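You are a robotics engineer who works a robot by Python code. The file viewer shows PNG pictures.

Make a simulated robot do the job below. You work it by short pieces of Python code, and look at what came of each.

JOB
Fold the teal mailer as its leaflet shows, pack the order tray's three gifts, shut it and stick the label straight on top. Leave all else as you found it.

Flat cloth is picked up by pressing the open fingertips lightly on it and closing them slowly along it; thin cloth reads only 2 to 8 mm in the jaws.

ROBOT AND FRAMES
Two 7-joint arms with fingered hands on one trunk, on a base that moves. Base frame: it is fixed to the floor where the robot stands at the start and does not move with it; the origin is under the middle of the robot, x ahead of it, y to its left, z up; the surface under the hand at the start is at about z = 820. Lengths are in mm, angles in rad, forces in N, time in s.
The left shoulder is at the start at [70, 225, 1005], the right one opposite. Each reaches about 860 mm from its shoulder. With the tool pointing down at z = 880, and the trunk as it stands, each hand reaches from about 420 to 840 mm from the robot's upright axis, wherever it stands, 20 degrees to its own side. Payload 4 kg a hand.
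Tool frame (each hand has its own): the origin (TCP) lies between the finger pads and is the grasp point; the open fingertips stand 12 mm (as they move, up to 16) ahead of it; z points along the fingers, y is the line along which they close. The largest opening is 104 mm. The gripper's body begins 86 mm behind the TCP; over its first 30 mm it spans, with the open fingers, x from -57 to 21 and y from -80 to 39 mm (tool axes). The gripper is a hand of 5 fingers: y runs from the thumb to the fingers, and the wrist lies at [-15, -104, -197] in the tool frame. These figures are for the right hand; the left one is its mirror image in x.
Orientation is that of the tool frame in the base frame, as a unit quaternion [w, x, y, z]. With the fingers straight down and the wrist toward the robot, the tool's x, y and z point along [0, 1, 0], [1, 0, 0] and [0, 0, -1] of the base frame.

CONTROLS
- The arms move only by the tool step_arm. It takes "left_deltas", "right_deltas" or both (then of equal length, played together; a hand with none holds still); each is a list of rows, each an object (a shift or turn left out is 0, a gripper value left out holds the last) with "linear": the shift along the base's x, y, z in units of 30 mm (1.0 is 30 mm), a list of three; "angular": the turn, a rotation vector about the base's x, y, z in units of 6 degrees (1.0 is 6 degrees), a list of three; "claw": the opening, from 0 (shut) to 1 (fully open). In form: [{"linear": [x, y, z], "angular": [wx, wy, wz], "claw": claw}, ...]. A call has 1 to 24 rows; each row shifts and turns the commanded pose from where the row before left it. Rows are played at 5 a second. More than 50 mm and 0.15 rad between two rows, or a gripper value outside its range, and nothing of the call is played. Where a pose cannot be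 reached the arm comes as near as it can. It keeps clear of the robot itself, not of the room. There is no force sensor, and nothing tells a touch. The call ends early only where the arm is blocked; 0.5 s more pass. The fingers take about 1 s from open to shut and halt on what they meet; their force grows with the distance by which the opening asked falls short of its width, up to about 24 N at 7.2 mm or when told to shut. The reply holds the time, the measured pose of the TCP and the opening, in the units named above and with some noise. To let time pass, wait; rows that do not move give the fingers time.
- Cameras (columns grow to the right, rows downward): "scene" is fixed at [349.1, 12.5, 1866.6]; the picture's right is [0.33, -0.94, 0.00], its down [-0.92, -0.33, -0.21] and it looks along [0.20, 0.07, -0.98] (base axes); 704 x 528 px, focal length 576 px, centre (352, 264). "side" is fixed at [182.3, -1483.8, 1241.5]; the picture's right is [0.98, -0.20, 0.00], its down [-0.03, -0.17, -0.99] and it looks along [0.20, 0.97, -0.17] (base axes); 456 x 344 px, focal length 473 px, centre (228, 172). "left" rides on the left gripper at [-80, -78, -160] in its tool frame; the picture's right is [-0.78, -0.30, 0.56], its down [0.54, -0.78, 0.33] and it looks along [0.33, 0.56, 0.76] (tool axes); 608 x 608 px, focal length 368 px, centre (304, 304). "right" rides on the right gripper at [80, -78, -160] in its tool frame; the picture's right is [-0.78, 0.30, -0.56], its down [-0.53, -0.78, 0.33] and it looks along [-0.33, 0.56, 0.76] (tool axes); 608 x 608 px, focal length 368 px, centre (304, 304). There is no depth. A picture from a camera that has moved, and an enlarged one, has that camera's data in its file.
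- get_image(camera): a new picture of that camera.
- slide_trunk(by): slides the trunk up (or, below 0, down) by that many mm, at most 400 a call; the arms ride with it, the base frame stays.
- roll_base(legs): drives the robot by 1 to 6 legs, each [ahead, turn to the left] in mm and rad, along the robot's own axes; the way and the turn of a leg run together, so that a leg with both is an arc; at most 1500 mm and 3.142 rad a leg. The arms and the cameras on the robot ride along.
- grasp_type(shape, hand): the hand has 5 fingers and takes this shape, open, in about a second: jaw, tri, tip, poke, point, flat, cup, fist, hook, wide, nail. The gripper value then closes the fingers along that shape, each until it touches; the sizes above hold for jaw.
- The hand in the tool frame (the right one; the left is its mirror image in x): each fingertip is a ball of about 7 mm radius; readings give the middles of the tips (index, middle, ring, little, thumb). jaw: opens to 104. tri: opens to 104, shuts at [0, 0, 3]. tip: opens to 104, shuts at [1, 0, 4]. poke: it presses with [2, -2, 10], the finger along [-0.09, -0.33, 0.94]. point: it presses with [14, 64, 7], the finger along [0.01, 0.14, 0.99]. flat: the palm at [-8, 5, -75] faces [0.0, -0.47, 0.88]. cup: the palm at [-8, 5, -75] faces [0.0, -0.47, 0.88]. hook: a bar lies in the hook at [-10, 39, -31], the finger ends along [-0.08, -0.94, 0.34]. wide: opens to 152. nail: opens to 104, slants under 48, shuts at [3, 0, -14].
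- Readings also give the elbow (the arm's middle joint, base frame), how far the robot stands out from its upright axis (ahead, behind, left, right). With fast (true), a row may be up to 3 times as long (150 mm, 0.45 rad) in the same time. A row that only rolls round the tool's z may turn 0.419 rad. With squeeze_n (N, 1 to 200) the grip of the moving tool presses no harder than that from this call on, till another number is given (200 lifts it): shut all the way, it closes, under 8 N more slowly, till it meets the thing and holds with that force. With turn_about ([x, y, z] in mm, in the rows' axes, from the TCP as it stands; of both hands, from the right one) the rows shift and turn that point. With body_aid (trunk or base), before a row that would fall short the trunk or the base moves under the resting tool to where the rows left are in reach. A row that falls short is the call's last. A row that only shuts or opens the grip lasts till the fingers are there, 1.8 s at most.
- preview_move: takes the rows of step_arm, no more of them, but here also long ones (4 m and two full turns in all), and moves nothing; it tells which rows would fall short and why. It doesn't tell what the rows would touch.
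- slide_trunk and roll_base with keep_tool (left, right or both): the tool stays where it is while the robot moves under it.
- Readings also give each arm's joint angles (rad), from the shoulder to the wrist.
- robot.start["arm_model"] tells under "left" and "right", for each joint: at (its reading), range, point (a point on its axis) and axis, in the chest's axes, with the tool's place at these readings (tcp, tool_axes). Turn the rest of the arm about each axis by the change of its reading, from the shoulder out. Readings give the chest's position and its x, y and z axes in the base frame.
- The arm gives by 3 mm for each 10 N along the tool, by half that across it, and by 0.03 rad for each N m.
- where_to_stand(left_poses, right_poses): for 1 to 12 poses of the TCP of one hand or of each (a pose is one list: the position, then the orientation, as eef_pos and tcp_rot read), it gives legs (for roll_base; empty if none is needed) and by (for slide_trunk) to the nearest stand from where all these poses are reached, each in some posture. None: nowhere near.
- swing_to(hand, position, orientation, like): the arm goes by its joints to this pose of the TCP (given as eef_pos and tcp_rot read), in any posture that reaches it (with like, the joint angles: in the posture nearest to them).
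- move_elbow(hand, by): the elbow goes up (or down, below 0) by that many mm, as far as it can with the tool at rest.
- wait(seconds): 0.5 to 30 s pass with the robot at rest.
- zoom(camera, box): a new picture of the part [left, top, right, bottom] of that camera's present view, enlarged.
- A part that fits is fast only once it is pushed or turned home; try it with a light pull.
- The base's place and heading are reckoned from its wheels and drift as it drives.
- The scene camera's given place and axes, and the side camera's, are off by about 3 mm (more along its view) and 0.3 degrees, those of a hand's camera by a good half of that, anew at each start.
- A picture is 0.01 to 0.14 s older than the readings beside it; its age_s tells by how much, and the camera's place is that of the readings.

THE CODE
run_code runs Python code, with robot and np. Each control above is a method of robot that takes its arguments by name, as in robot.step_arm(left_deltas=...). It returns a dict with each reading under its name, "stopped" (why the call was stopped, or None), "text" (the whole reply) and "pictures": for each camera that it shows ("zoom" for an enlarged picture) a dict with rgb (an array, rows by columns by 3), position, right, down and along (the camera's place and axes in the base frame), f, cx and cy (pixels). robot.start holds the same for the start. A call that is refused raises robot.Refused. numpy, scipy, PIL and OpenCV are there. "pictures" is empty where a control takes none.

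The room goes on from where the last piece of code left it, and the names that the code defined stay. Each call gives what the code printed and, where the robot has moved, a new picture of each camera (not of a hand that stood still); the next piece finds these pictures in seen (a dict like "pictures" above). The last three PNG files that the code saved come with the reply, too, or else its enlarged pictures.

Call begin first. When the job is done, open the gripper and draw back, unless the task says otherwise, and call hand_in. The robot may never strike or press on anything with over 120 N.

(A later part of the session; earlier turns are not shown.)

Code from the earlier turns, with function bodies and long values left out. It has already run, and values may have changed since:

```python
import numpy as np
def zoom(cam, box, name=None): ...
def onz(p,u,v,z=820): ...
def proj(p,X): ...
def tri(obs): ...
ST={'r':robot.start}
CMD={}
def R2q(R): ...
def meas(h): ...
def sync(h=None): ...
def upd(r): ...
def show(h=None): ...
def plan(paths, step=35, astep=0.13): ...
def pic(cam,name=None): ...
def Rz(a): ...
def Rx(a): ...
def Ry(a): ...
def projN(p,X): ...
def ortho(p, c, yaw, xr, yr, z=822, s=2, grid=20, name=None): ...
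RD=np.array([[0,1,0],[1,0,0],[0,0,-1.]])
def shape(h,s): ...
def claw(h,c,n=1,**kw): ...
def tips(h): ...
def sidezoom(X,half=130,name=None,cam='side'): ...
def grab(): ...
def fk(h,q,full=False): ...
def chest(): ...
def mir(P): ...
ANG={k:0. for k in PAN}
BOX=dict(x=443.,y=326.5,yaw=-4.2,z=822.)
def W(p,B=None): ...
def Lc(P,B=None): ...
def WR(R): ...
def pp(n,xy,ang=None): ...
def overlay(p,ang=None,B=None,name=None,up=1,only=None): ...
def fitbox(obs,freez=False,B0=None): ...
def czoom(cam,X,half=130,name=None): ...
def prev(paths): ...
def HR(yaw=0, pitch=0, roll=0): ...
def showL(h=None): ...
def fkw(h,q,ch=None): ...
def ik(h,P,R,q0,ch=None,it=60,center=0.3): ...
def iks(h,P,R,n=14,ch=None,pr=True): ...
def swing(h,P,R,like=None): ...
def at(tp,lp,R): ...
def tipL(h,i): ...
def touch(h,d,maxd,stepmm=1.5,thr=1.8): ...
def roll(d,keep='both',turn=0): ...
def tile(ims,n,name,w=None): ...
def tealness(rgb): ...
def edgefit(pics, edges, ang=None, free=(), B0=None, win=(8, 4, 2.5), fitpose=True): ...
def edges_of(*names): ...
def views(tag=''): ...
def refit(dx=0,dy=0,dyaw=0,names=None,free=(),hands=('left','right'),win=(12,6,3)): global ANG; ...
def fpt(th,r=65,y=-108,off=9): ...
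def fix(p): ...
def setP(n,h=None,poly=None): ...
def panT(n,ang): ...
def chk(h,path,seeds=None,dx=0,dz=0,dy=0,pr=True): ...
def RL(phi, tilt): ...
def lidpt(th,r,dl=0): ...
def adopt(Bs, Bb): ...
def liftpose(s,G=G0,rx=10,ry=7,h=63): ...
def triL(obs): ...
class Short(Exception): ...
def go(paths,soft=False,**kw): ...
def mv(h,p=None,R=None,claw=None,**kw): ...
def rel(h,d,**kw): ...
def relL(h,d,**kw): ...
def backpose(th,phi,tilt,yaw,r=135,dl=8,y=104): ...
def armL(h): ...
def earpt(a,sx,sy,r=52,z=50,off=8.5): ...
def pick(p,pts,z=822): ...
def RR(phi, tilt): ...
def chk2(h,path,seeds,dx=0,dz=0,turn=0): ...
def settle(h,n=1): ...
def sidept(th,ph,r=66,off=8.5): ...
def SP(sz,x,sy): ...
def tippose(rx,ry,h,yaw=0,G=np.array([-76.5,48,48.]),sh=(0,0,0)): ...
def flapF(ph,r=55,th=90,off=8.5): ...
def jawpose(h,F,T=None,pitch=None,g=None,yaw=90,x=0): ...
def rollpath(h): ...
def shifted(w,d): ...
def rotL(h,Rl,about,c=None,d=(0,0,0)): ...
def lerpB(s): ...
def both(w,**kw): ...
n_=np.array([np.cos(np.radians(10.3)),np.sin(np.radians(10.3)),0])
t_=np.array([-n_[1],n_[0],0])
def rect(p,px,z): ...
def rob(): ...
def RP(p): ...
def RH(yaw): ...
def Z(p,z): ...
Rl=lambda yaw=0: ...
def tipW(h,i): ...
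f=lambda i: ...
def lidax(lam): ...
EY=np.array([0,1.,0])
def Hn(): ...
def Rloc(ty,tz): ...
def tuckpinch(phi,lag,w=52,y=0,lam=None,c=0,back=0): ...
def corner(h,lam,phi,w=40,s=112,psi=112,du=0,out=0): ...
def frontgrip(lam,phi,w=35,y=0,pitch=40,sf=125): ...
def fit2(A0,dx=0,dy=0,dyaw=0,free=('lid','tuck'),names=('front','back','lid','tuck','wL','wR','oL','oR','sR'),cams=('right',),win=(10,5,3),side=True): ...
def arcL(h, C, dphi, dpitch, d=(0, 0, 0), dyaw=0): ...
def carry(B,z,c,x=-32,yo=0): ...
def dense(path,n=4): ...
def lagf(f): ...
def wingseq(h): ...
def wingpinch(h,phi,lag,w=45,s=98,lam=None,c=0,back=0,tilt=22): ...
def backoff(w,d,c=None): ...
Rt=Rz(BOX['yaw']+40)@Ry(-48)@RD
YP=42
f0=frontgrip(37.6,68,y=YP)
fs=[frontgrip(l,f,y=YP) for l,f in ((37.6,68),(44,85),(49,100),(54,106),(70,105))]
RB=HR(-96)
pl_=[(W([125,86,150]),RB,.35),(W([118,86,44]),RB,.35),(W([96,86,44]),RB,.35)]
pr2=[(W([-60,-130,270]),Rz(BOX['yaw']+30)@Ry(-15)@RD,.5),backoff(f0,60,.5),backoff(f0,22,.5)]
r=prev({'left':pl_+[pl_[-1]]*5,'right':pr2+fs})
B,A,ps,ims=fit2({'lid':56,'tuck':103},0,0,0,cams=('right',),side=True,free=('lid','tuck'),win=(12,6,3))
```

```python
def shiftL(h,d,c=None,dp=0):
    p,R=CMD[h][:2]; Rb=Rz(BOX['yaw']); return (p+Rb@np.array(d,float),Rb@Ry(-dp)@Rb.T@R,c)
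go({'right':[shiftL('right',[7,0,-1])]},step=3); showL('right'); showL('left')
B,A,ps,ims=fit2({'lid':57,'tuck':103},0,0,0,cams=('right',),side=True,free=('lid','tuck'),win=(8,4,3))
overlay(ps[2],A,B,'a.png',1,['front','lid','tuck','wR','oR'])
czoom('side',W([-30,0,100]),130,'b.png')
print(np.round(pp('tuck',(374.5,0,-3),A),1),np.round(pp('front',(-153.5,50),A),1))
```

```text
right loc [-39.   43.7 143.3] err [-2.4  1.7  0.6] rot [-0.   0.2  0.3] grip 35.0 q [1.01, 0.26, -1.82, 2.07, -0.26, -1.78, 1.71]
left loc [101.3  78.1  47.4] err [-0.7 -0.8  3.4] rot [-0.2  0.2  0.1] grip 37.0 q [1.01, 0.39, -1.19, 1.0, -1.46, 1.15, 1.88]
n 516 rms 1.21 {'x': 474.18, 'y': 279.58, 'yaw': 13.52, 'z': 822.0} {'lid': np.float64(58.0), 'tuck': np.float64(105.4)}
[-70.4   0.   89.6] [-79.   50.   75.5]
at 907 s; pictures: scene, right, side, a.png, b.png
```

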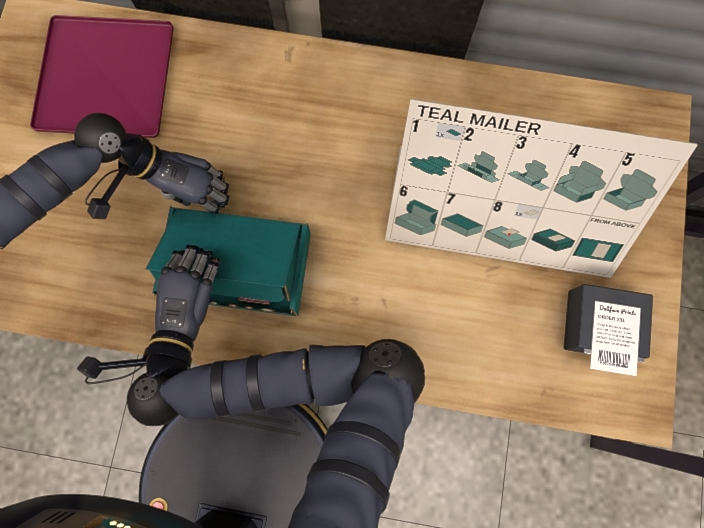

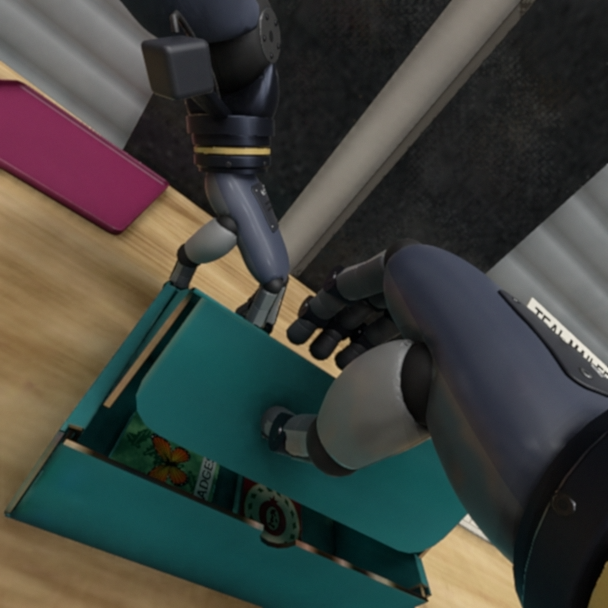

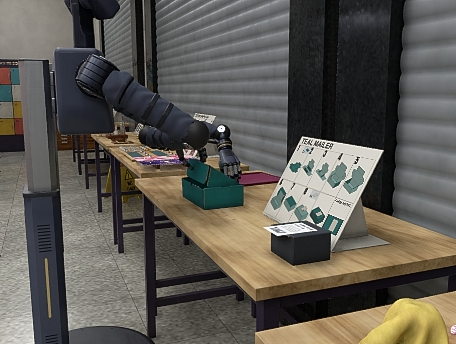

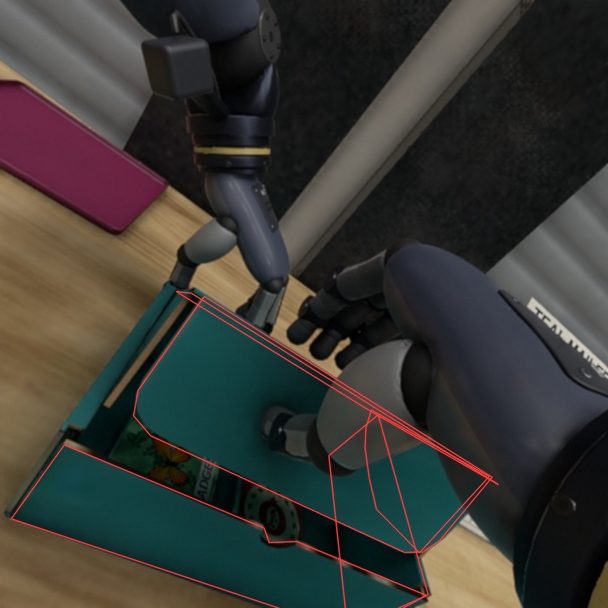

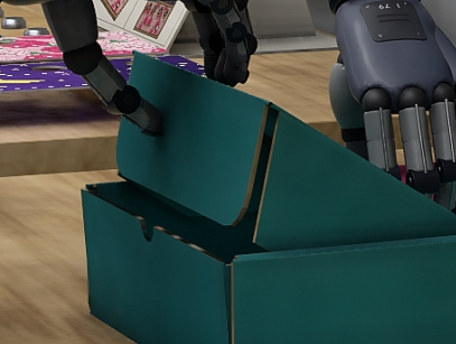

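```python
def hingeL(h,dl,c=None,d=(0,0,0),dp=None):
    p,R=CMD[h][:2]; Rb=Rz(BOX['yaw']); Pl=Lc(p); H=Hn(); P2=H+Ry(-dl)@(Pl-H)+np.array(d,float)
    return (W(P2),Rb@Ry(-(dl if dp is None else dp))@Rb.T@R,c)
pa={'right':[hingeL('right',d,dp=d*0.5) for d in (3.5,7,10.5,14)]}
go(pa,step=4,astep=0.05); showL('right'); print([np.round(tipL('right',i),1).tolist() for i in (0,4)])
B,A,ps,ims=fit2({'lid':71,'tuck':103},0,0,0,cams=('right',),side=True,free=('lid',),names=('front','back','lid','wR','oR','sR'),win=(8,4,3))
czoom('side',W([-30,0,100]),130,'b.png')
```

```text
right loc [-50.6  43.3 115.6] err [-1.4  1.3  2.6] rot [-0.   0.2  0.3] grip 34.6 q [0.95, 0.24, -1.95, 2.0, -0.47, -1.81, 1.8]
[[-29.5, 49.1, 127.4], [-68.1, 42.9, 97.7]]
n 418 rms 1.04 {'x': 475.04, 'y': 276.02, 'yaw': 13.36, 'z': 822.0} {'lid': np.float64(68.5)}
at 910 s; pictures: scene, right, side, b.png
```

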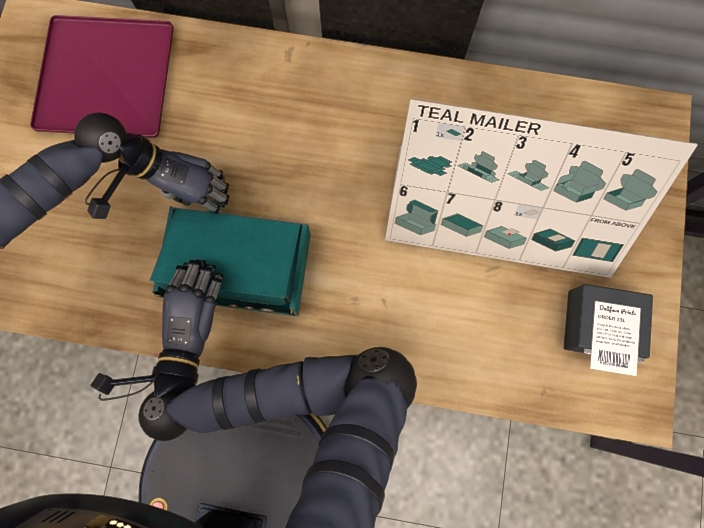

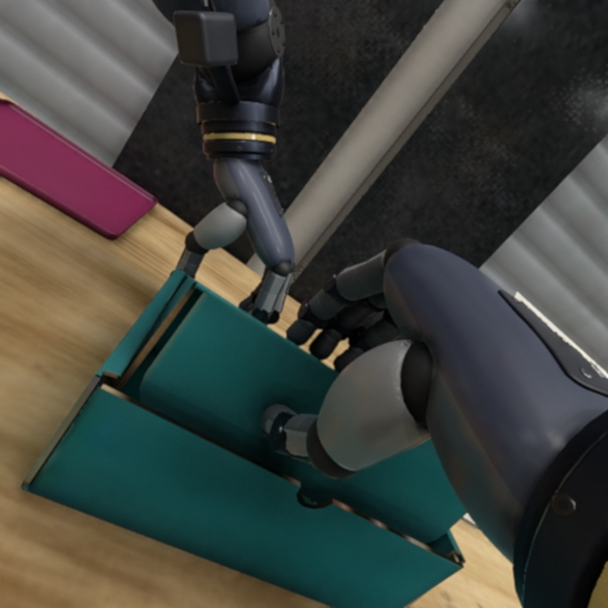

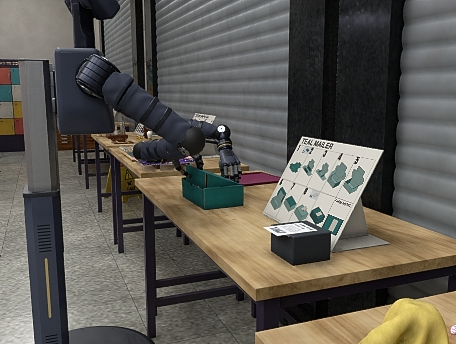

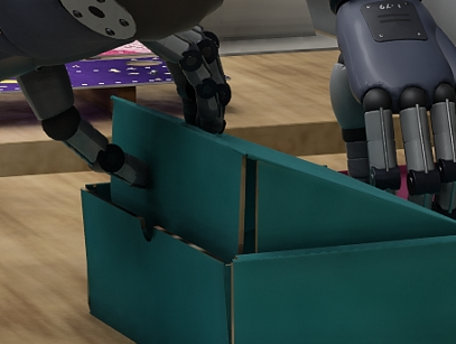

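```python
def fingerpose(ang,pitch,g,r=119,y=YP):
    a=np.radians(ang); F=Hn()+r*np.array([-np.cos(a),0,np.sin(a)])+y*EY
    pt=np.radians(pitch); ty=np.array([np.cos(pt),0,np.sin(pt)]); tz=np.array([np.sin(pt),0,-np.cos(pt)])
    return (W(F-ty*g/2-4*tz),Rloc(ty,tz),(g-15)/102)
Rl_=Rz(BOX['yaw']).T@CMD['right'][1]; p0=np.degrees(np.arcsin(Rl_[2,1])); print(p0, Lc(CMD['right'][0]), Lc(fingerpose(24.2,p0,49)[0]))
go({'right':[fingerpose(a,pt,g) for a,pt,g in ((23.8,p0-2,54),(23.3,p0-5,61),(22.8,p0-9,69),(22.3,p0-13,77),(22,20,85))]},step=4,astep=0.05); showL('right')
czoom('side',W([-30,0,100]),130,'a.png')
for a in (17,12,8,5):
    go({'right':[fingerpose(a,20,85)]},step=4,astep=0.05); showL('right')
czoom('side',W([-30,0,100]),130,'b.png')
```

```text
38.68272036122265 [-49.2  42.  113. ] [-52.4  42.  113.1]
right loc [-73.3  42.1 111.3] err [0.6 0.1 1. ] rot [0.2 0.  0.1] grip 73.6 q [0.96, 0.27, -1.78, 2.1, -0.11, -1.77, 1.71]
right loc [-76.8  41.8 102.3] err [ 0.5 -0.2  1.8] rot [ 0.3 -0.1  0.2] grip 73.0 q [0.94, 0.27, -1.8, 2.08, -0.13, -1.76, 1.72]
right loc [-79.7  43.7  92.7] err [0.2 1.7 2.2] rot [ 0.3 -0.1  0.2] grip 70.7 q [0.92, 0.27, -1.81, 2.07, -0.15, -1.75, 1.73]
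right loc [-81.9  42.3  83.1] err [-0.5  0.3  0.8] rot [ 0.1 -0.1  0.2] grip 72.4 q [0.91, 0.28, -1.82, 2.05, -0.17, -1.74, 1.74]
right loc [-82.2  42.4  77.1] err [-0.1  0.4  1. ] rot [ 0.1 -0.1  0.2] grip 71.8 q [0.91, 0.27, -1.84, 2.04, -0.17, -1.73, 1.76]
at 916 s; pictures: scene, right, side, a.png, b.png
```

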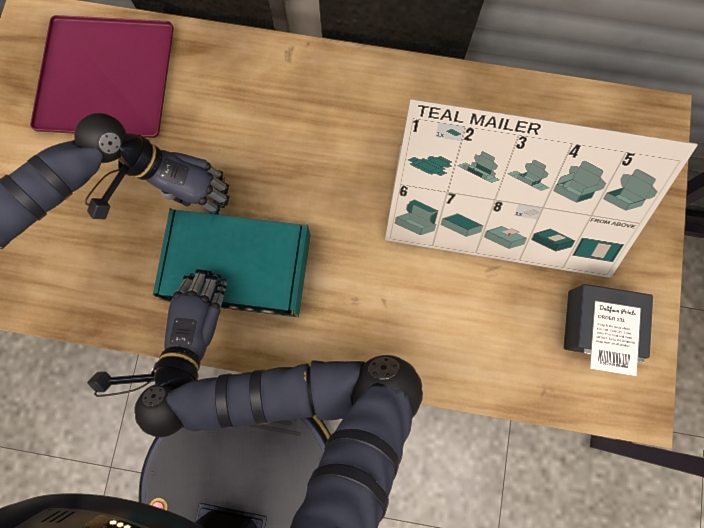

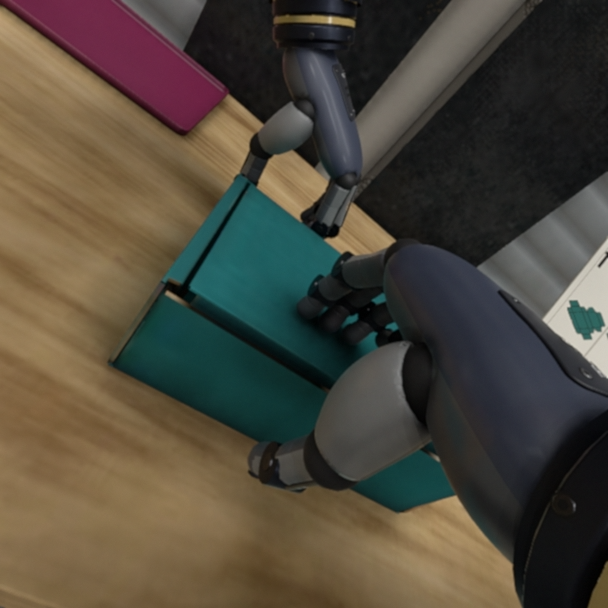

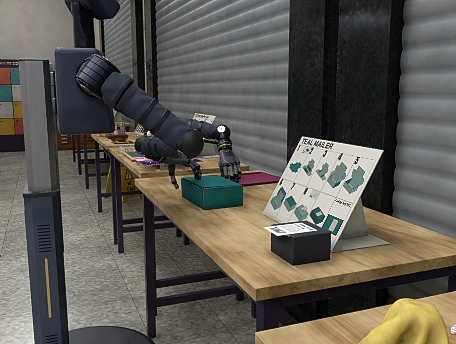

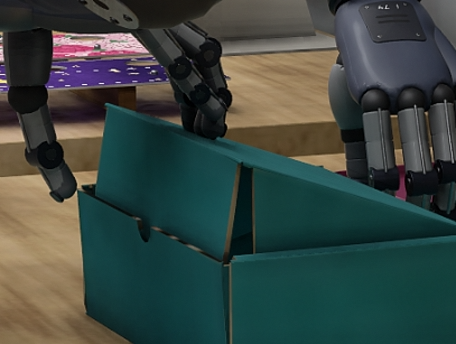

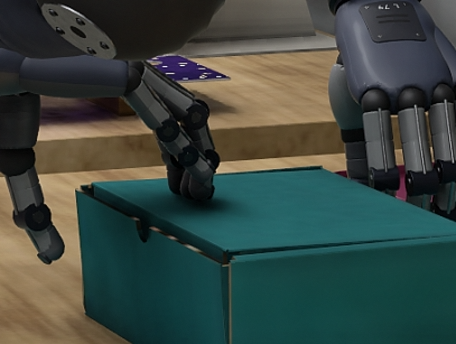

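```python
for a in (3.8,2.8,1.8):
    go({'right':[fingerpose(a,20,85)]},step=3,astep=0.05); showL('right')
    if Lc(meas('right')[0])[2]-Lc(CMD['right'][0])[2]>3.5: break
upd(robot.wait(seconds=1.5))
czoom('side',W([-30,0,70]),130,'a.png')
go({'right':[shiftL('right',[0,0,8])]},step=2)
go({'right':[shiftL('right',[-10,0,60])],'left':[shiftL('left',[20,0,0])]},step=10); showL('right')
upd(robot.wait(seconds=3))
czoom('side',W([-30,0,70]),130,'b.png')
```

```text
right loc [-81.8  42.1  74.6] err [0.4 0.1 1. ] rot [ 0.3 -0.1  0.2] grip 71.6 q [0.9, 0.27, -1.84, 2.04, -0.18, -1.73, 1.76]
right loc [-81.7  43.4  71.9] err [0.6 1.4 0.4] rot [0.4 0.  0.1] grip 70.9 q [0.9, 0.27, -1.84, 2.03, -0.18, -1.73, 1.76]
right loc [-83.2  43.2  70.8] err [-0.8  1.2  1.3] rot [0.4 0.  0.1] grip 70.9 q [0.9, 0.27, -1.84, 2.02, -0.18, -1.72, 1.76]
right loc [-91.8  42.4 139.8] err [0.6 0.4 2.3] rot [0.2 0.2 0.3] grip 72.0 q [0.97, 0.26, -1.76, 2.19, -0.09, -1.87, 1.68]
at 925 s; pictures: scene, right, left, side, a.png, b.png
```

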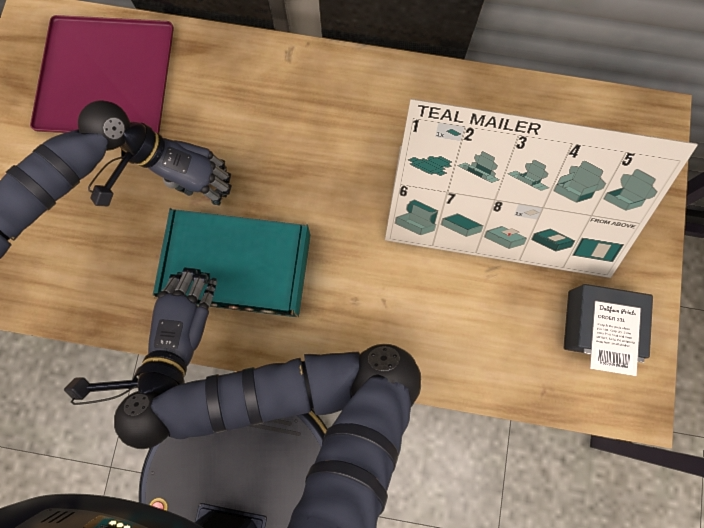

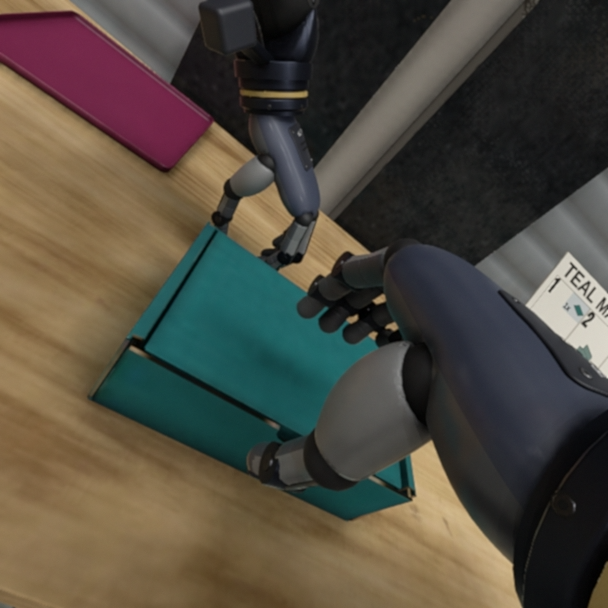

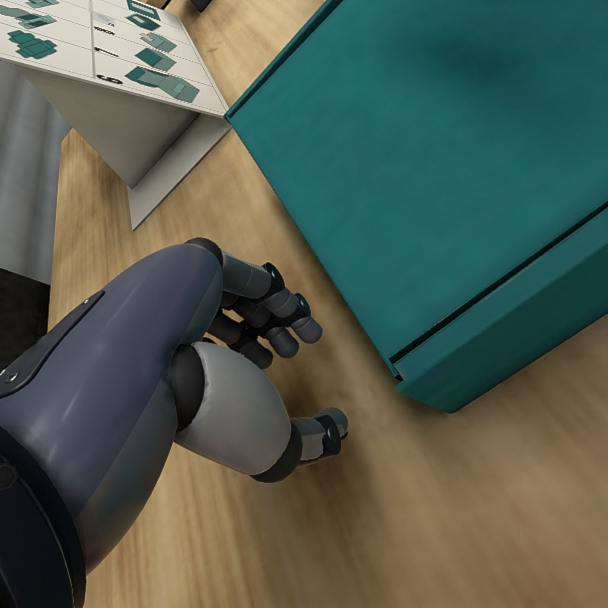

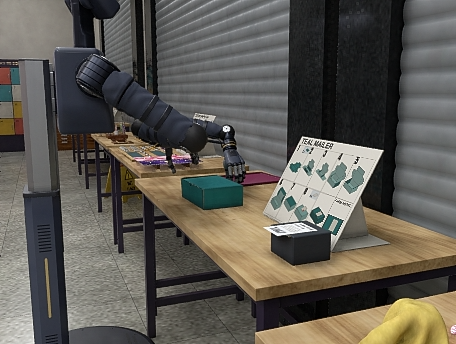

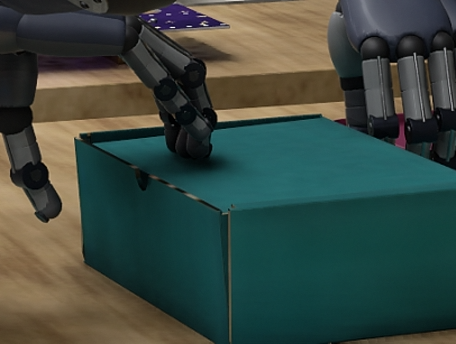

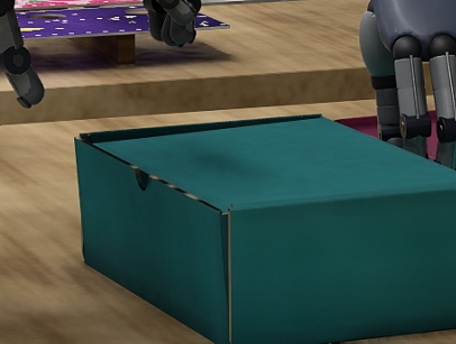

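```python
pa={'left':[shiftL('left',[10,0,120]),(W([60,250,190]),HR(-80),.35)],'right':[shiftL('right',[-30,-120,50]),(W([-130,-300,200]),Rz(BOX['yaw']+10)@Ry(-15)@RD,.5)]}
r=prev(pa); assert r['text'].startswith('every row')
go(pa,step=22,astep=0.1); showL('left'); showL('right')
zoom('scene',[480,200,640,290],'a.png')
S1=fix(zoom('scene',[555,275,675,385],'b.png'))
S2=fix(zoom('side',[255,205,345,275],'c.png'))
```

```text
right hand would fall short: row 1, 2 (row 1: joint 4 at its end (1 is at the shoulder); short by 25.0 mm and 0.0 rad; another posture of the arm reaches the last pose; with body_aid the robot looks for a place from which the rows are in reach)
left fingertips at the last pose, as now bent (base frame): [[475.0, 512.0, 1011.0], [491.0, 519.0, 1011.0], [507.0, 524.0, 1015.0], [520.0, 528.0, 1027.0], [460.0, 561.0, 1011.0]]
right fingertips at the last pose, as now bent (base frame): [[454.0, -18.0, 1030.0], [461.0, -34.0, 1030.0], [466.0, -49.0, 1033.0], [469.0, -64.0, 1046.0], [379.0, -58.0, 1008.0]]
Traceback (most recent call last):
  File "code183", line 2, in <module>
    r=prev(pa); assert r['text'].startswith('every row')
                       ~~~~~~~~~~~~~~~~~~~~^^^^^^^^^^^^^
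AssertionError
at 925 s; pictures: scene, side
```

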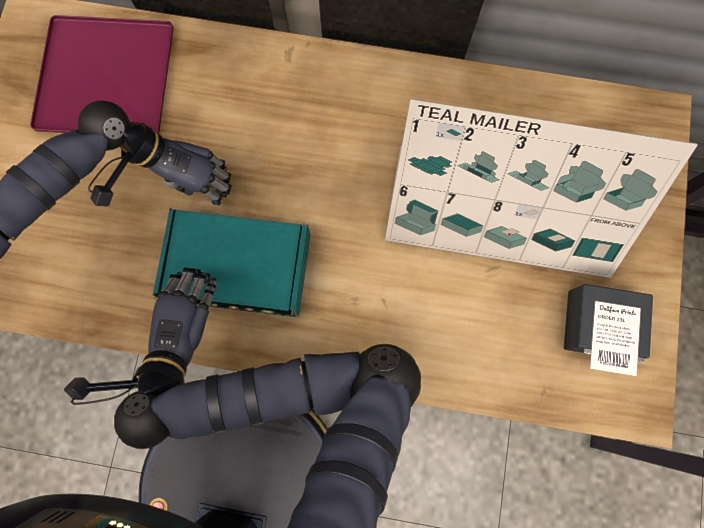

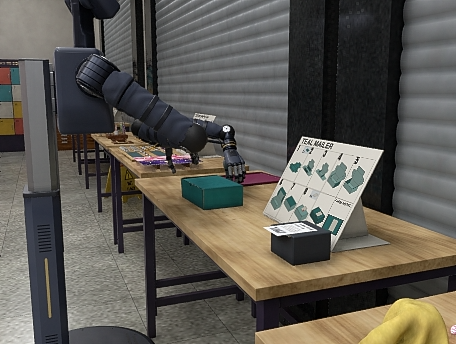

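```python
pa={'left':[shiftL('left',[10,0,120]),(W([60,250,190]),HR(-80),.35)],'right':[shiftL('right',[45,-120,20]),(W([-60,-290,180]),Rz(BOX['yaw']+5)@Ry(-10)@RD,.5)]}
r=prev(pa); assert r['text'].startswith('every row')
go(pa,step=22,astep=0.1); showL('left'); showL('right')
zoom('scene',[480,200,640,290],'a.png')
S1=fix(zoom('scene',[555,275,675,385],'b.png'))
S2=fix(zoom('side',[255,205,345,275],'c.png'))
```

```text
every row is in reach
left fingertips at the last pose, as now bent (base frame): [[475.0, 512.0, 1011.0], [491.0, 519.0, 1011.0], [507.0, 524.0, 1015.0], [520.0, 528.0, 1027.0], [460.0, 561.0, 1011.0]]
right fingertips at the last pose, as now bent (base frame): [[522.0, 5.0, 1006.0], [527.0, -11.0, 1006.0], [532.0, -27.0, 1009.0], [534.0, -42.0, 1023.0], [442.0, -28.0, 992.0]]
left loc [ 59.1 248.7 192.5] err [-0.9 -1.3  2.5] rot [-0.3 -0.3 -0.4] grip 37.3 q [1.03, 0.99, -1.03, 1.61, -1.37, 1.2, 2.26]
right loc [ -61.  -290.9  181.9] err [-1.  -0.9  1.9] rot [ 0.  -0.2 -0.2] grip 51.6 q [1.24, 1.49, -1.64, 2.33, 0.51, -0.77, 1.13]
at 929 s; pictures: scene, right, left, side, a.png, b.png, c.png
```

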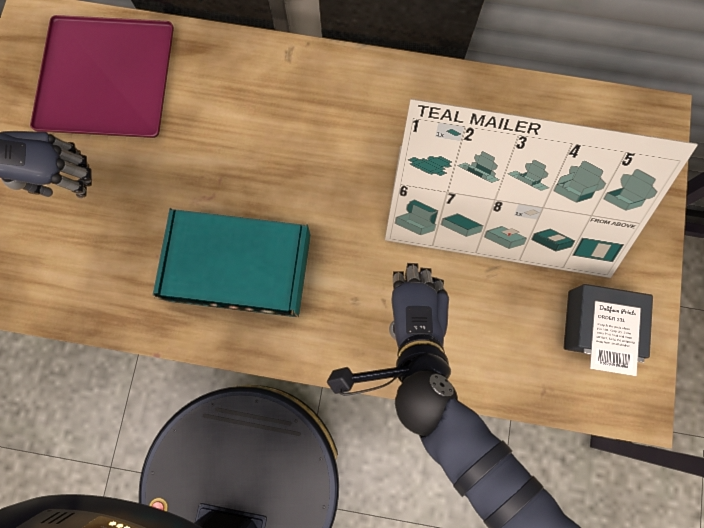

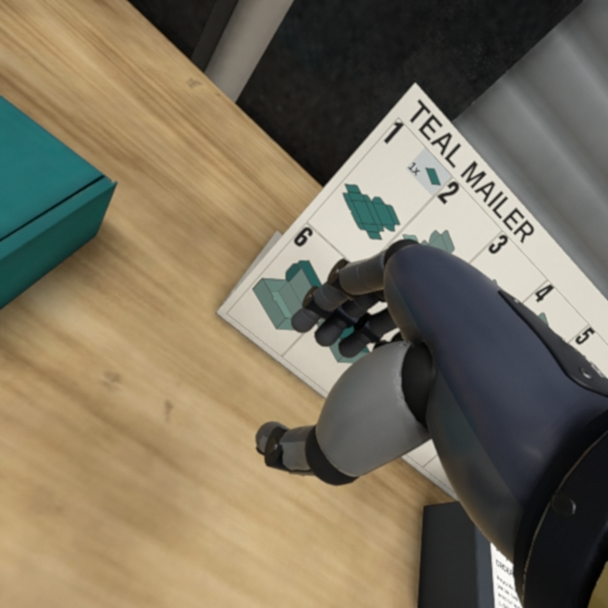

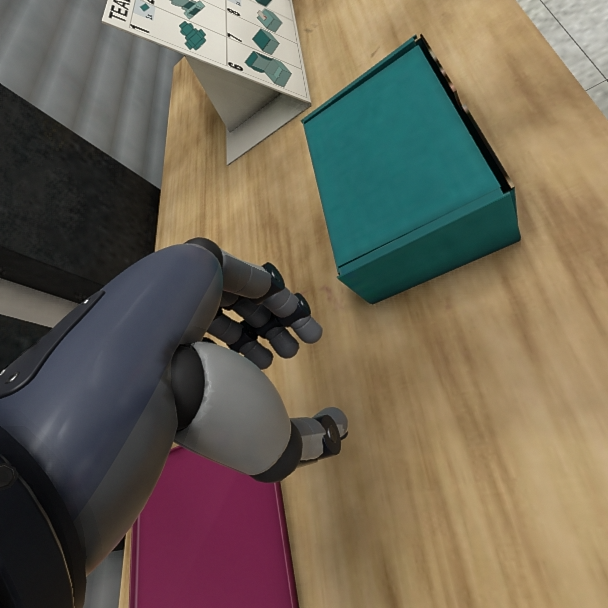

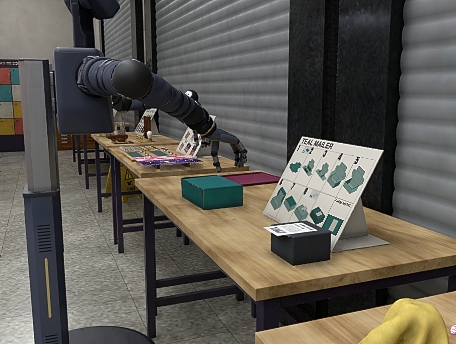

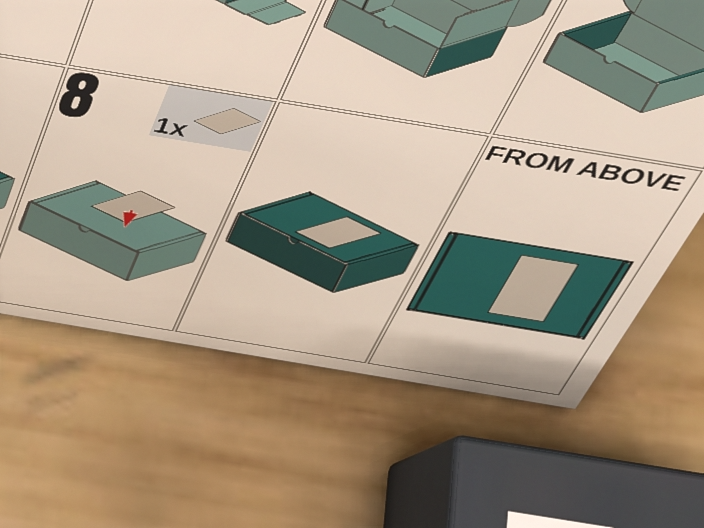

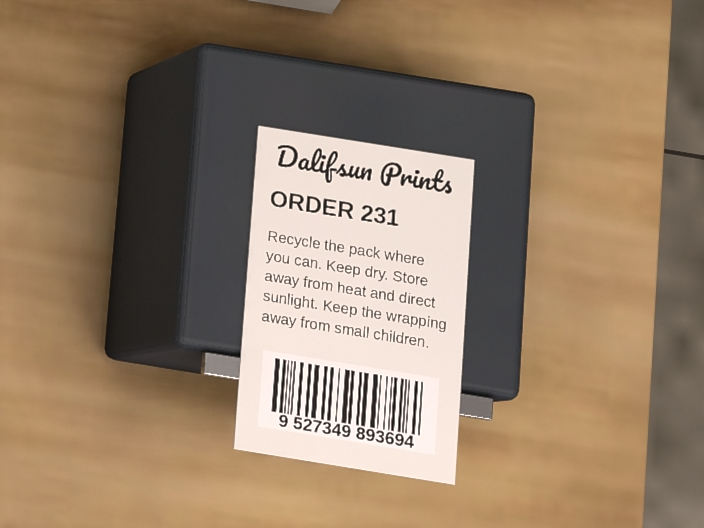

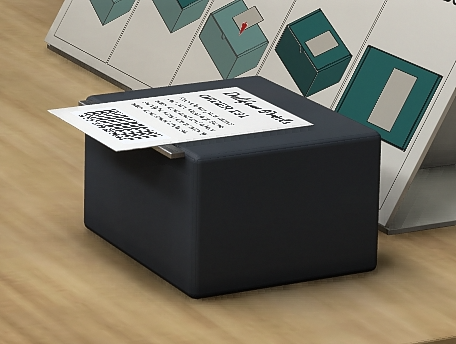

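```python
LB={}
for k,a,b in (('FL',(258,126),(229,88)),('FR',(474,159),(314,124)),('NR',(454,484),(115,151)),('NL',(234,449),(47,110)),('lipR',(492,419),(172,155))):
    X,e=tri([(S1,*a),(S2,*b)]); LB[k]=X; print(k,np.round(X,1),e,round(X@n_,1),round(X@t_,1))
cL=np.mean([LB[k] for k in ('FL','FR','NR','NL')],0); d=(LB['FL']+LB['FR']-LB['NL']-LB['NR'])/2
print(cL,np.linalg.norm(d),np.degrees(np.arctan2(d[1],d[0])),np.linalg.norm(LB['NL']-LB['NR']))
import cv2
from PIL import Image
zp=zoom('scene',[565,222,635,275],'a.png')
```

```text
FL [ 619.2 -333.2  895.5] [0.3, 0.3] 549.7 -438.6
FR [ 636.2 -408.7  895.9] [1.9, 1.9] 552.8 -515.8
NR [ 523.9 -430.2  895.1] [1.7, 1.7] 438.5 -517.0
NL [ 509.2 -355.6  895.3] [1.7, 1.7] 437.4 -441.0
lipR [ 550.6 -437.9  893.7] [2.0, 2.0] 463.4 -529.3
[ 572.1 -381.9  895.5] 113.28998586685884 11.198274187775617 76.02965899806384
at 929 s; pictures: a.png
```

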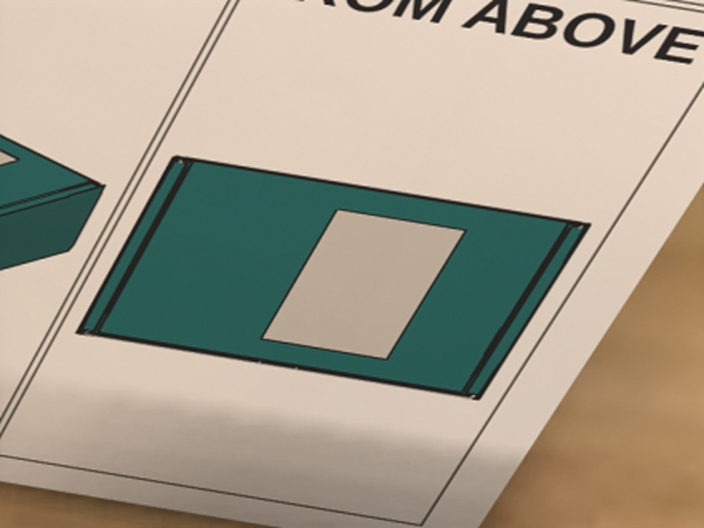

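```python
src=np.float32([(175,155),(591,224),(480,400),(77,332)]); dst=np.float32([(78.5,123),(78.5,-123),(-78.5,-123),(-78.5,123)])
Hm=cv2.getPerspectiveTransform(src,dst)
lab=cv2.perspectiveTransform(np.float32([[(337,209),(467,230),(388,359),(261,338)]]),Hm)[0]; print(np.round(lab,1),np.round(lab.mean(0),1))
print(cv2.perspectiveTransform(np.float32([[(260,362),(296,368)]]),Hm))
o,hd=rob(); print(o@n_,o@t_,hd,ST['r']['chest position'])
# candidate pinch on the overhang
yawL=11.2
def labpose(pitch,inset=12,back=0,c=0,side=0):
    Rb=Rz(yawL); ctr=(LB['NL']+LB['NR'])/2; pt=np.radians(pitch)
    ty=np.array([np.sin(pt),0,np.cos(pt)]); tz=np.array([np.cos(pt),0,-np.sin(pt)]); R=Rb@np.column_stack([np.cross(ty,tz),ty,tz])
    return (ctr+Rb@np.array([inset-back,side,0])-3.5*R[:,2],R,c)
for pitch in (15,25):
  for dx,dy,dz in ((-60,-450,0),(-100,-450,-80),(-150,-450,-80),(-100,-550,-80),(-100,-350,-80)):
    res=chk('right',[labpose(pitch,back=60),labpose(pitch)],dx=dx,dy=dy,dz=dz,pr=False)
    print(pitch,dx,dy,dz,[(np.round(ms,2).tolist(),round(min(els)),np.round(qs[-1],1).tolist()) for m,ms,qs,els in res if qs[0][1]<1.5 and qs[0][5]<0][:2])
```

```text
[[ 57.1  18.3]
 [ 57.6 -58.7]
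 [-57.4 -58.5]
 [-57.7  18.5]] [ -0.1 -20.1]
[[[-77.8  11.2]
  [-77.7 -10.7]]]
28.783373795383337 203.12685049730683 9.511099399171666 [-10.6, 204.6, 1284.9]
15 -60 -450 0 [([0.62, 0.59], 213, [0.1, 0.7, -1.1, 1.6, -1.8, -1.3, 2.4])]
15 -100 -450 -80 [([0.61, 0.73], 150, [0.2, 0.8, -1.0, 1.8, -1.7, -1.1, 2.3])]
15 -150 -450 -80 [([0.71, 0.7], 144, [0.3, 0.8, -1.0, 1.7, -1.6, -1.0, 2.3]), ([0.01, 0.03], 72, [-0.0, -0.4, 0.5, 1.7, 2.0, -0.7, -2.3])]
15 -100 -550 -80 [([0.63, 0.76], 104, [0.2, 0.6, -1.0, 1.8, -1.7, -1.1, 2.0])]
15 -100 -350 -80 [([0.5, 0.47], 202, [0.2, 1.0, -1.0, 1.7, -1.7, -1.1, 2.5]), ([0.11, 0.14], 60, [-0.0, -0.3, 0.7, 1.7, 2.0, -0.8, -2.0])]
25 -60 -450 0 [([0.69, 0.73], 223, [0.1, 0.8, -1.0, 1.7, -1.6, -1.1, 2.3])]
25 -100 -450 -80 [([0.46, 0.59], 145, [0.0, 0.8, -0.8, 1.9, -1.5, -0.9, 2.1]), ([0.46, 0.59], 144, [0.0, 0.8, -0.8, 1.9, -1.5, -0.9, 2.0])]
25 -150 -450 -80 [([0.57, 0.72], 131, [0.1, 0.7, -0.7, 1.8, -1.4, -0.8, 2.1]), ([0.57, 0.72], 130, [0.1, 0.7, -0.7, 1.8, -1.5, -0.8, 2.1])]
25 -100 -550 -80 [([0.49, 0.62], 95, [0.1, 0.5, -0.9, 1.9, -1.5, -0.9, 1.8])]
25 -100 -350 -80 [([0.54, 0.61], 214, [0.0, 1.1, -0.8, 1.9, -1.5, -0.9, 2.4]), ([0.24, 0.3], 55, [-0.2, -0.1, 0.5, 1.9, 1.8, -0.5, -1.8])]
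at 929 s; pictures: none, as the robot has not moved
```

```python
r=robot.move_elbow(hand='right',by=-170); upd(r); showL('right')
def RHp(pitch,yaw=0):
    o,hd=rob(); pt=np.radians(pitch); ty=np.array([np.sin(pt),0,np.cos(pt)]); tz=np.array([np.cos(pt),0,-np.sin(pt)])
    return Rz(hd+yaw)@np.column_stack([np.cross(ty,tz),ty,tz])
pa={'right':[(RP([450,-260,1040]),RHp(50),.4),(RP([440,-230,1070]),RHp(22),.4)],'left':[(RP([430,330,1030]),RH(-75),.35),(RP([330,330,1040]),RH(-70),.35)]}
r=prev(pa); assert r['text'].startswith('every row')
go(pa,step=22,astep=0.1); showL('left'); showL('right')
r=robot.roll_base(legs=[[-90,0],[0,-1.571],[470,0],[0,1.571+0.015]]); upd(r); sync('left'); sync('right'); print(r['stopped'], r['robot x, y, heading'])
o,hd=rob(); print(o@n_,o@t_,hd)
```

```text
right loc [ -60.8 -292.3  182.1] err [-0.8 -2.3  2.1] rot [ 0.1  0.2 -0. ] grip 51.6 q [-0.13, 1.01, -0.0, 2.33, 0.67, -1.11, 0.53]
every row is in reach
left fingertips at the last pose, as now bent (base frame): [[270.0, 559.0, 1039.0], [284.0, 567.0, 1039.0], [300.0, 575.0, 1043.0], [313.0, 580.0, 1055.0], [250.0, 607.0, 1039.0]]
right fingertips at the last pose, as now bent (base frame): [[479.0, 60.0, 1100.0], [481.0, 43.0, 1100.0], [482.0, 27.0, 1101.0], [473.0, 10.0, 1108.0], [454.0, 49.0, 1038.0]]
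left loc [-131.4  345.6  221. ] err [0.3 0.5 3. ] rot [ 0.1 -0.2 -0.4] grip 37.3 q [0.77, 1.79, -1.04, 2.22, -1.02, 0.86, 2.1]
right loc [ -62.6 -220.9  248.2] err [0.  0.4 0.2] rot [-0.3  0.1  0. ] grip 41.6 q [-0.55, 0.05, 0.06, 2.36, -0.52, 0.01, 0.6]
None [-31.4, -256.8, 0.136]
-76.8103990329918 -247.04728818668013 7.792226013779197
at 946 s; pictures: scene, right, left, side
```

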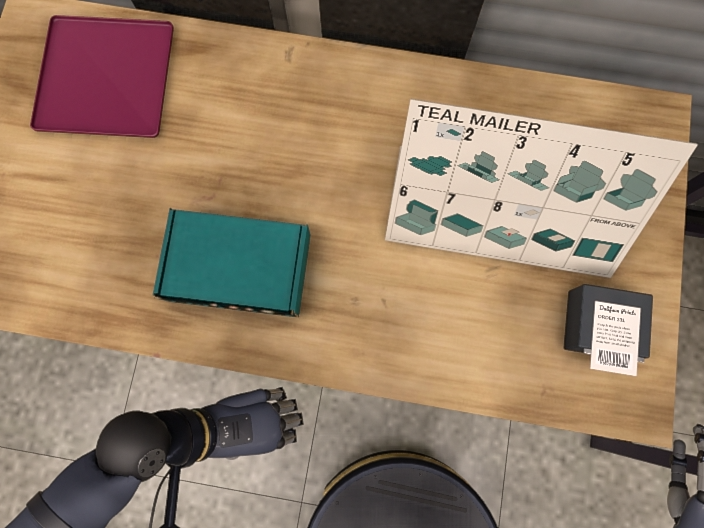

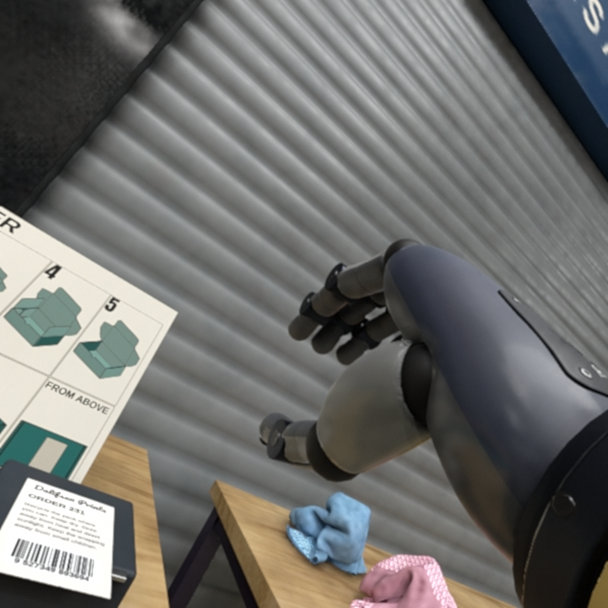

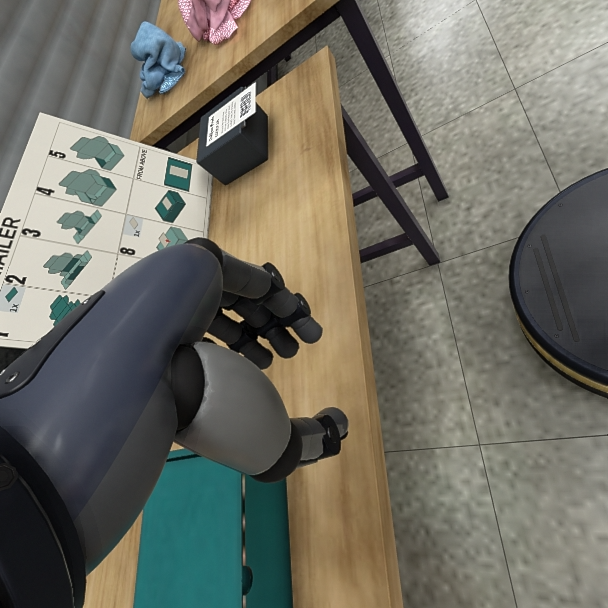

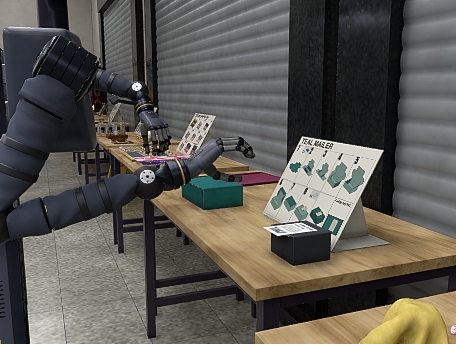

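```python
r=robot.slide_trunk(by=-80); upd(r); sync('left'); sync('right')
PI=20
pa={'right':[(labpose(PI,back=95)[0]+[0,0,40],labpose(PI)[1],.4),labpose(PI,back=70,c=.4)]}
r=prev({'right':pa['right']+[labpose(PI)]}); assert r['text'].startswith('every row')
go(pa,step=18,astep=0.1); show('right'); showL('right')
pl={'left':[(n_*400+t_*(-130)+np.array([0,0,960.]),RH(-65),.35),(n_*440+t_*(-270)+np.array([0,0,930.]),RH(-60),.35)]}
r=prev(pl); assert r['text'].startswith('every row')
go(pl,step=22,astep=0.1); showL('left')
upd(robot.wait(seconds=0.5))
R1=pic('right','r.png'); L1_=pic('left','l.png')
for k in ('FL','FR','NR','NL'): print(k,np.round(proj(R1,LB[k])),np.round(proj(L1_,LB[k])))
```

```text
every row is in reach
right fingertips at the last pose, as now bent (base frame): [[537.0, -382.0, 919.0], [540.0, -399.0, 920.0], [541.0, -415.0, 922.0], [533.0, -432.0, 928.0], [518.0, -392.0, 867.0]]
right pos [ 457.1 -406.2  896.4] err [ 0.7 -1.4  0. ] roterr(deg) [ 0.1 -0.1 -0.3] grip 41.6 jaw t 949.5
right loc [-177.4 -663.9   74.4] err [ 0.3 -1.5  0. ] rot [ 0.1 -0.1 -0.3] grip 41.6 q [-0.48, -0.02, 0.07, 2.0, -0.32, 0.38, 0.34]
every row is in reach
left fingertips at the last pose, as now bent (base frame): [[493.0, -211.0, 926.0], [507.0, -200.0, 926.0], [521.0, -191.0, 930.0], [533.0, -184.0, 942.0], [467.0, -167.0, 927.0]]
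left loc [ -99.5 -456.8  106.7] err [ 2.6 -0.3 -1.3] rot [ 0.   0.3 -0.1] grip 37.3 q [0.75, 0.28, -0.71, 1.77, -2.28, 1.47, 3.01]
FL [183. 330.] [249. 199.]
FR [252. 370.] [258. 133.]
NR [300. 389.] [365.  81.]
NL [207. 335.] [363. 154.]
at 955 s; pictures: scene, right, left, side, r.png, l.png
```

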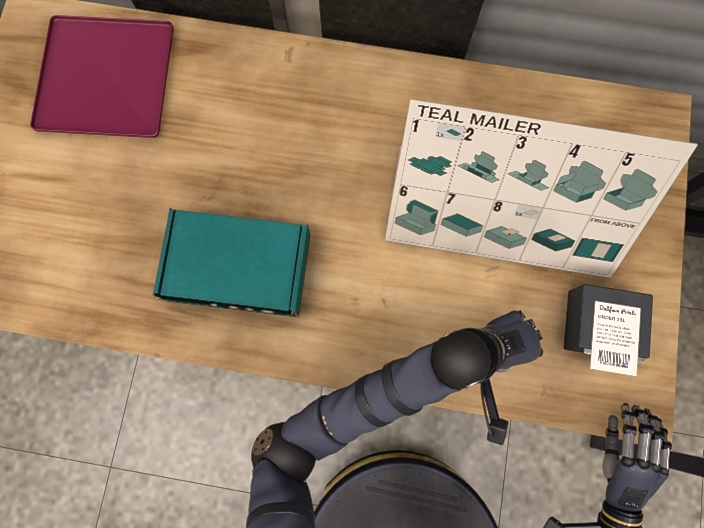

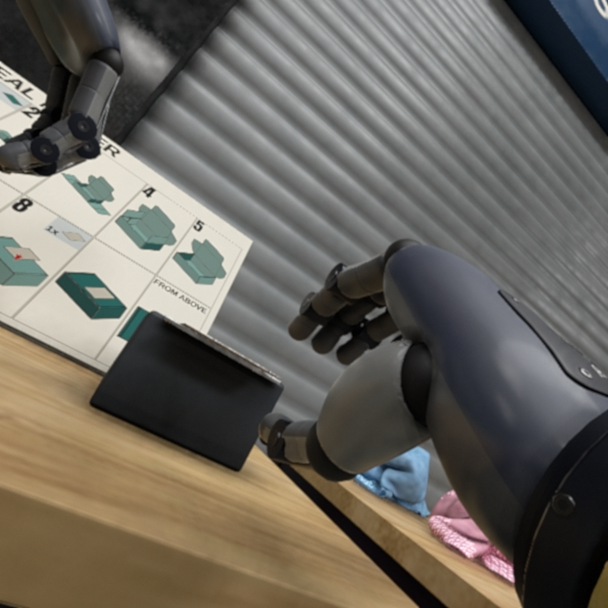

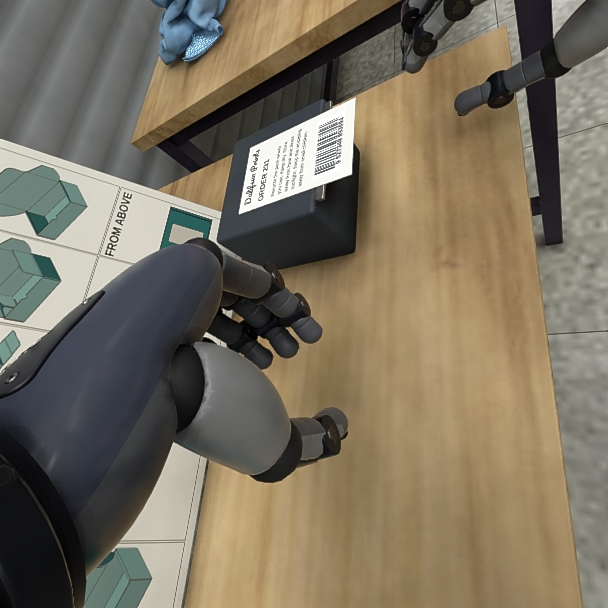

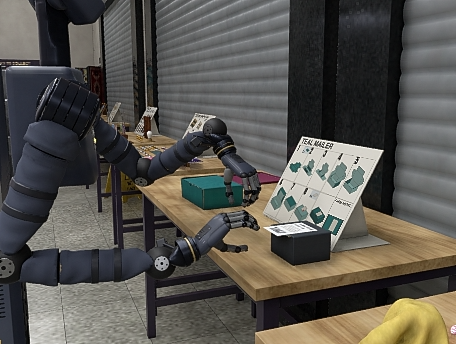

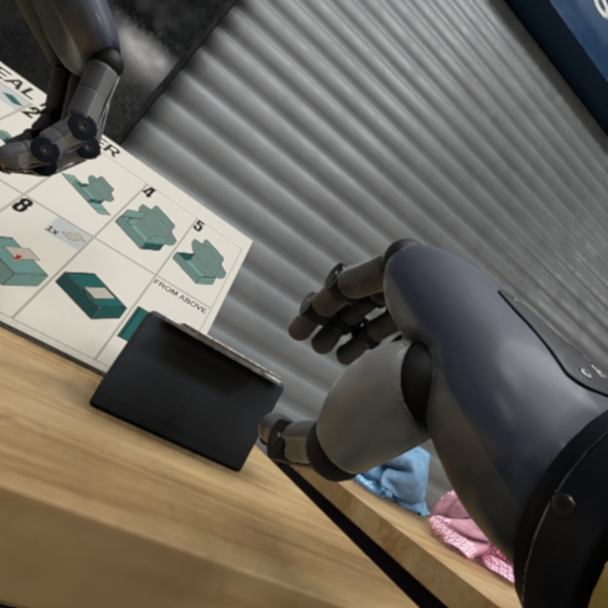

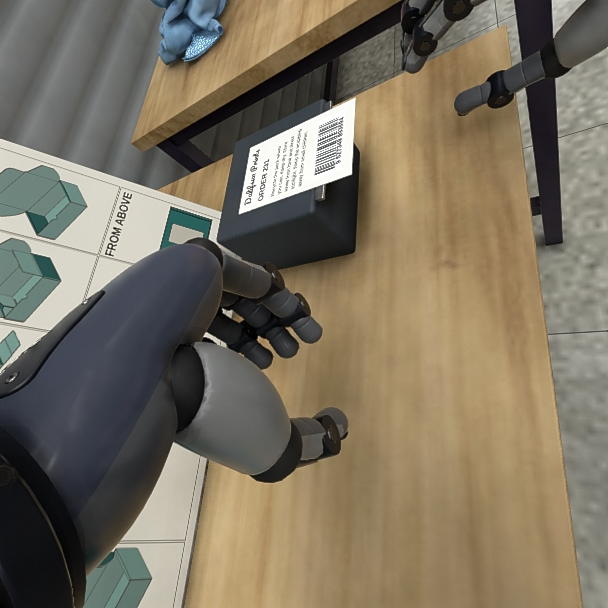

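```python
ZL=zoom('left',[225,80,375,230],'a.png'); ZR=zoom('right',[140,280,300,440],'b.png')
print(np.round(R1['position'],1))
```

```text
[ 267.2 -361.1  879.3]
at 955 s; pictures: a.png, b.png
```

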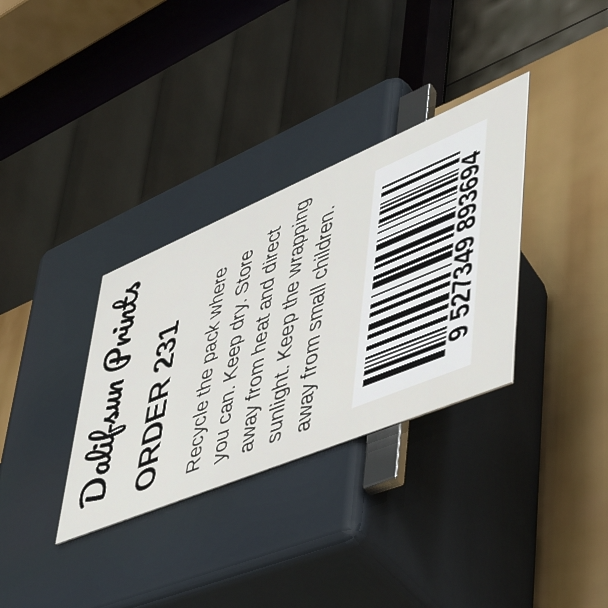

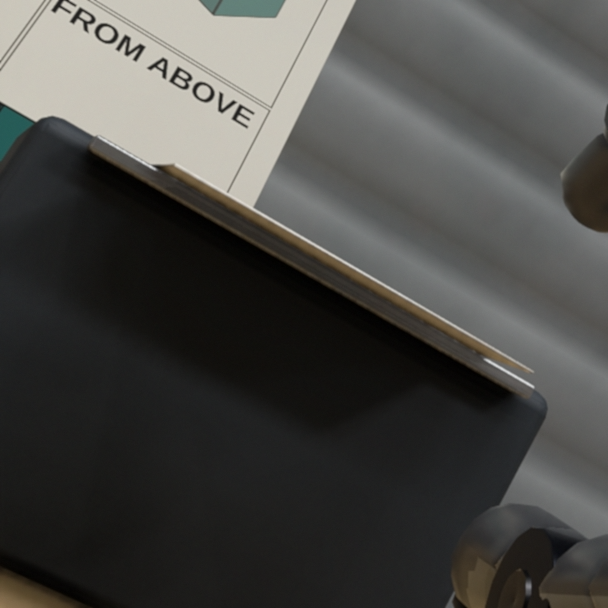

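```python
LB0=dict(LB)
for k,a,b in (('NL',(513,382),(175,163)),('NR',(529,71),(533,371)),('lipL',(397,480),(97,136)),('lipR',(430,84),(534,385))):
    X,e=tri([(ZL,*a),(ZR,*b)]); LB[k]=X; print(k,np.round(X,1),e)
zl_=(LB['NL'][2]+LB['NR'][2])/2
LB['FL']=np.array(onz(ZL,56,544,zl_)); LB['FR']=np.array(onz(ZL,102,276,zl_))
d=(LB['FL']+LB['FR']-LB['NL']-LB['NR'])/2; e=LB['NL']-LB['NR']
print(np.linalg.norm(d),np.degrees(np.arctan2(d[1],d[0])),np.linalg.norm(e),np.degrees(np.arctan2(e[1],e[0]))-90)
u=d/np.linalg.norm(d); print('lip inset',(LB['lipL']-LB['NL'])@u,(LB['lipR']-LB['NR'])@u)
print('shift',(LB['NL']+LB['NR']-LB0['NL']-LB0['NR'])/2)
```

```text
NL [ 514.9 -340.   895.4] [0.6, 0.6]
NR [ 528.9 -414.8  895.7] [0.2, 0.2]
lipL [ 537.  -323.7  894.1] [0.8, 0.8]
lipR [ 554.8 -421.6  894.9] [0.4, 0.4]
114.54751722595051 11.019530314778907 76.05870028058996 10.578169175140133
lip inset 24.849488769821743 24.151300788980304
shift [ 5.3 15.5  0.4]
at 955 s; pictures: none, as the robot has not moved
```

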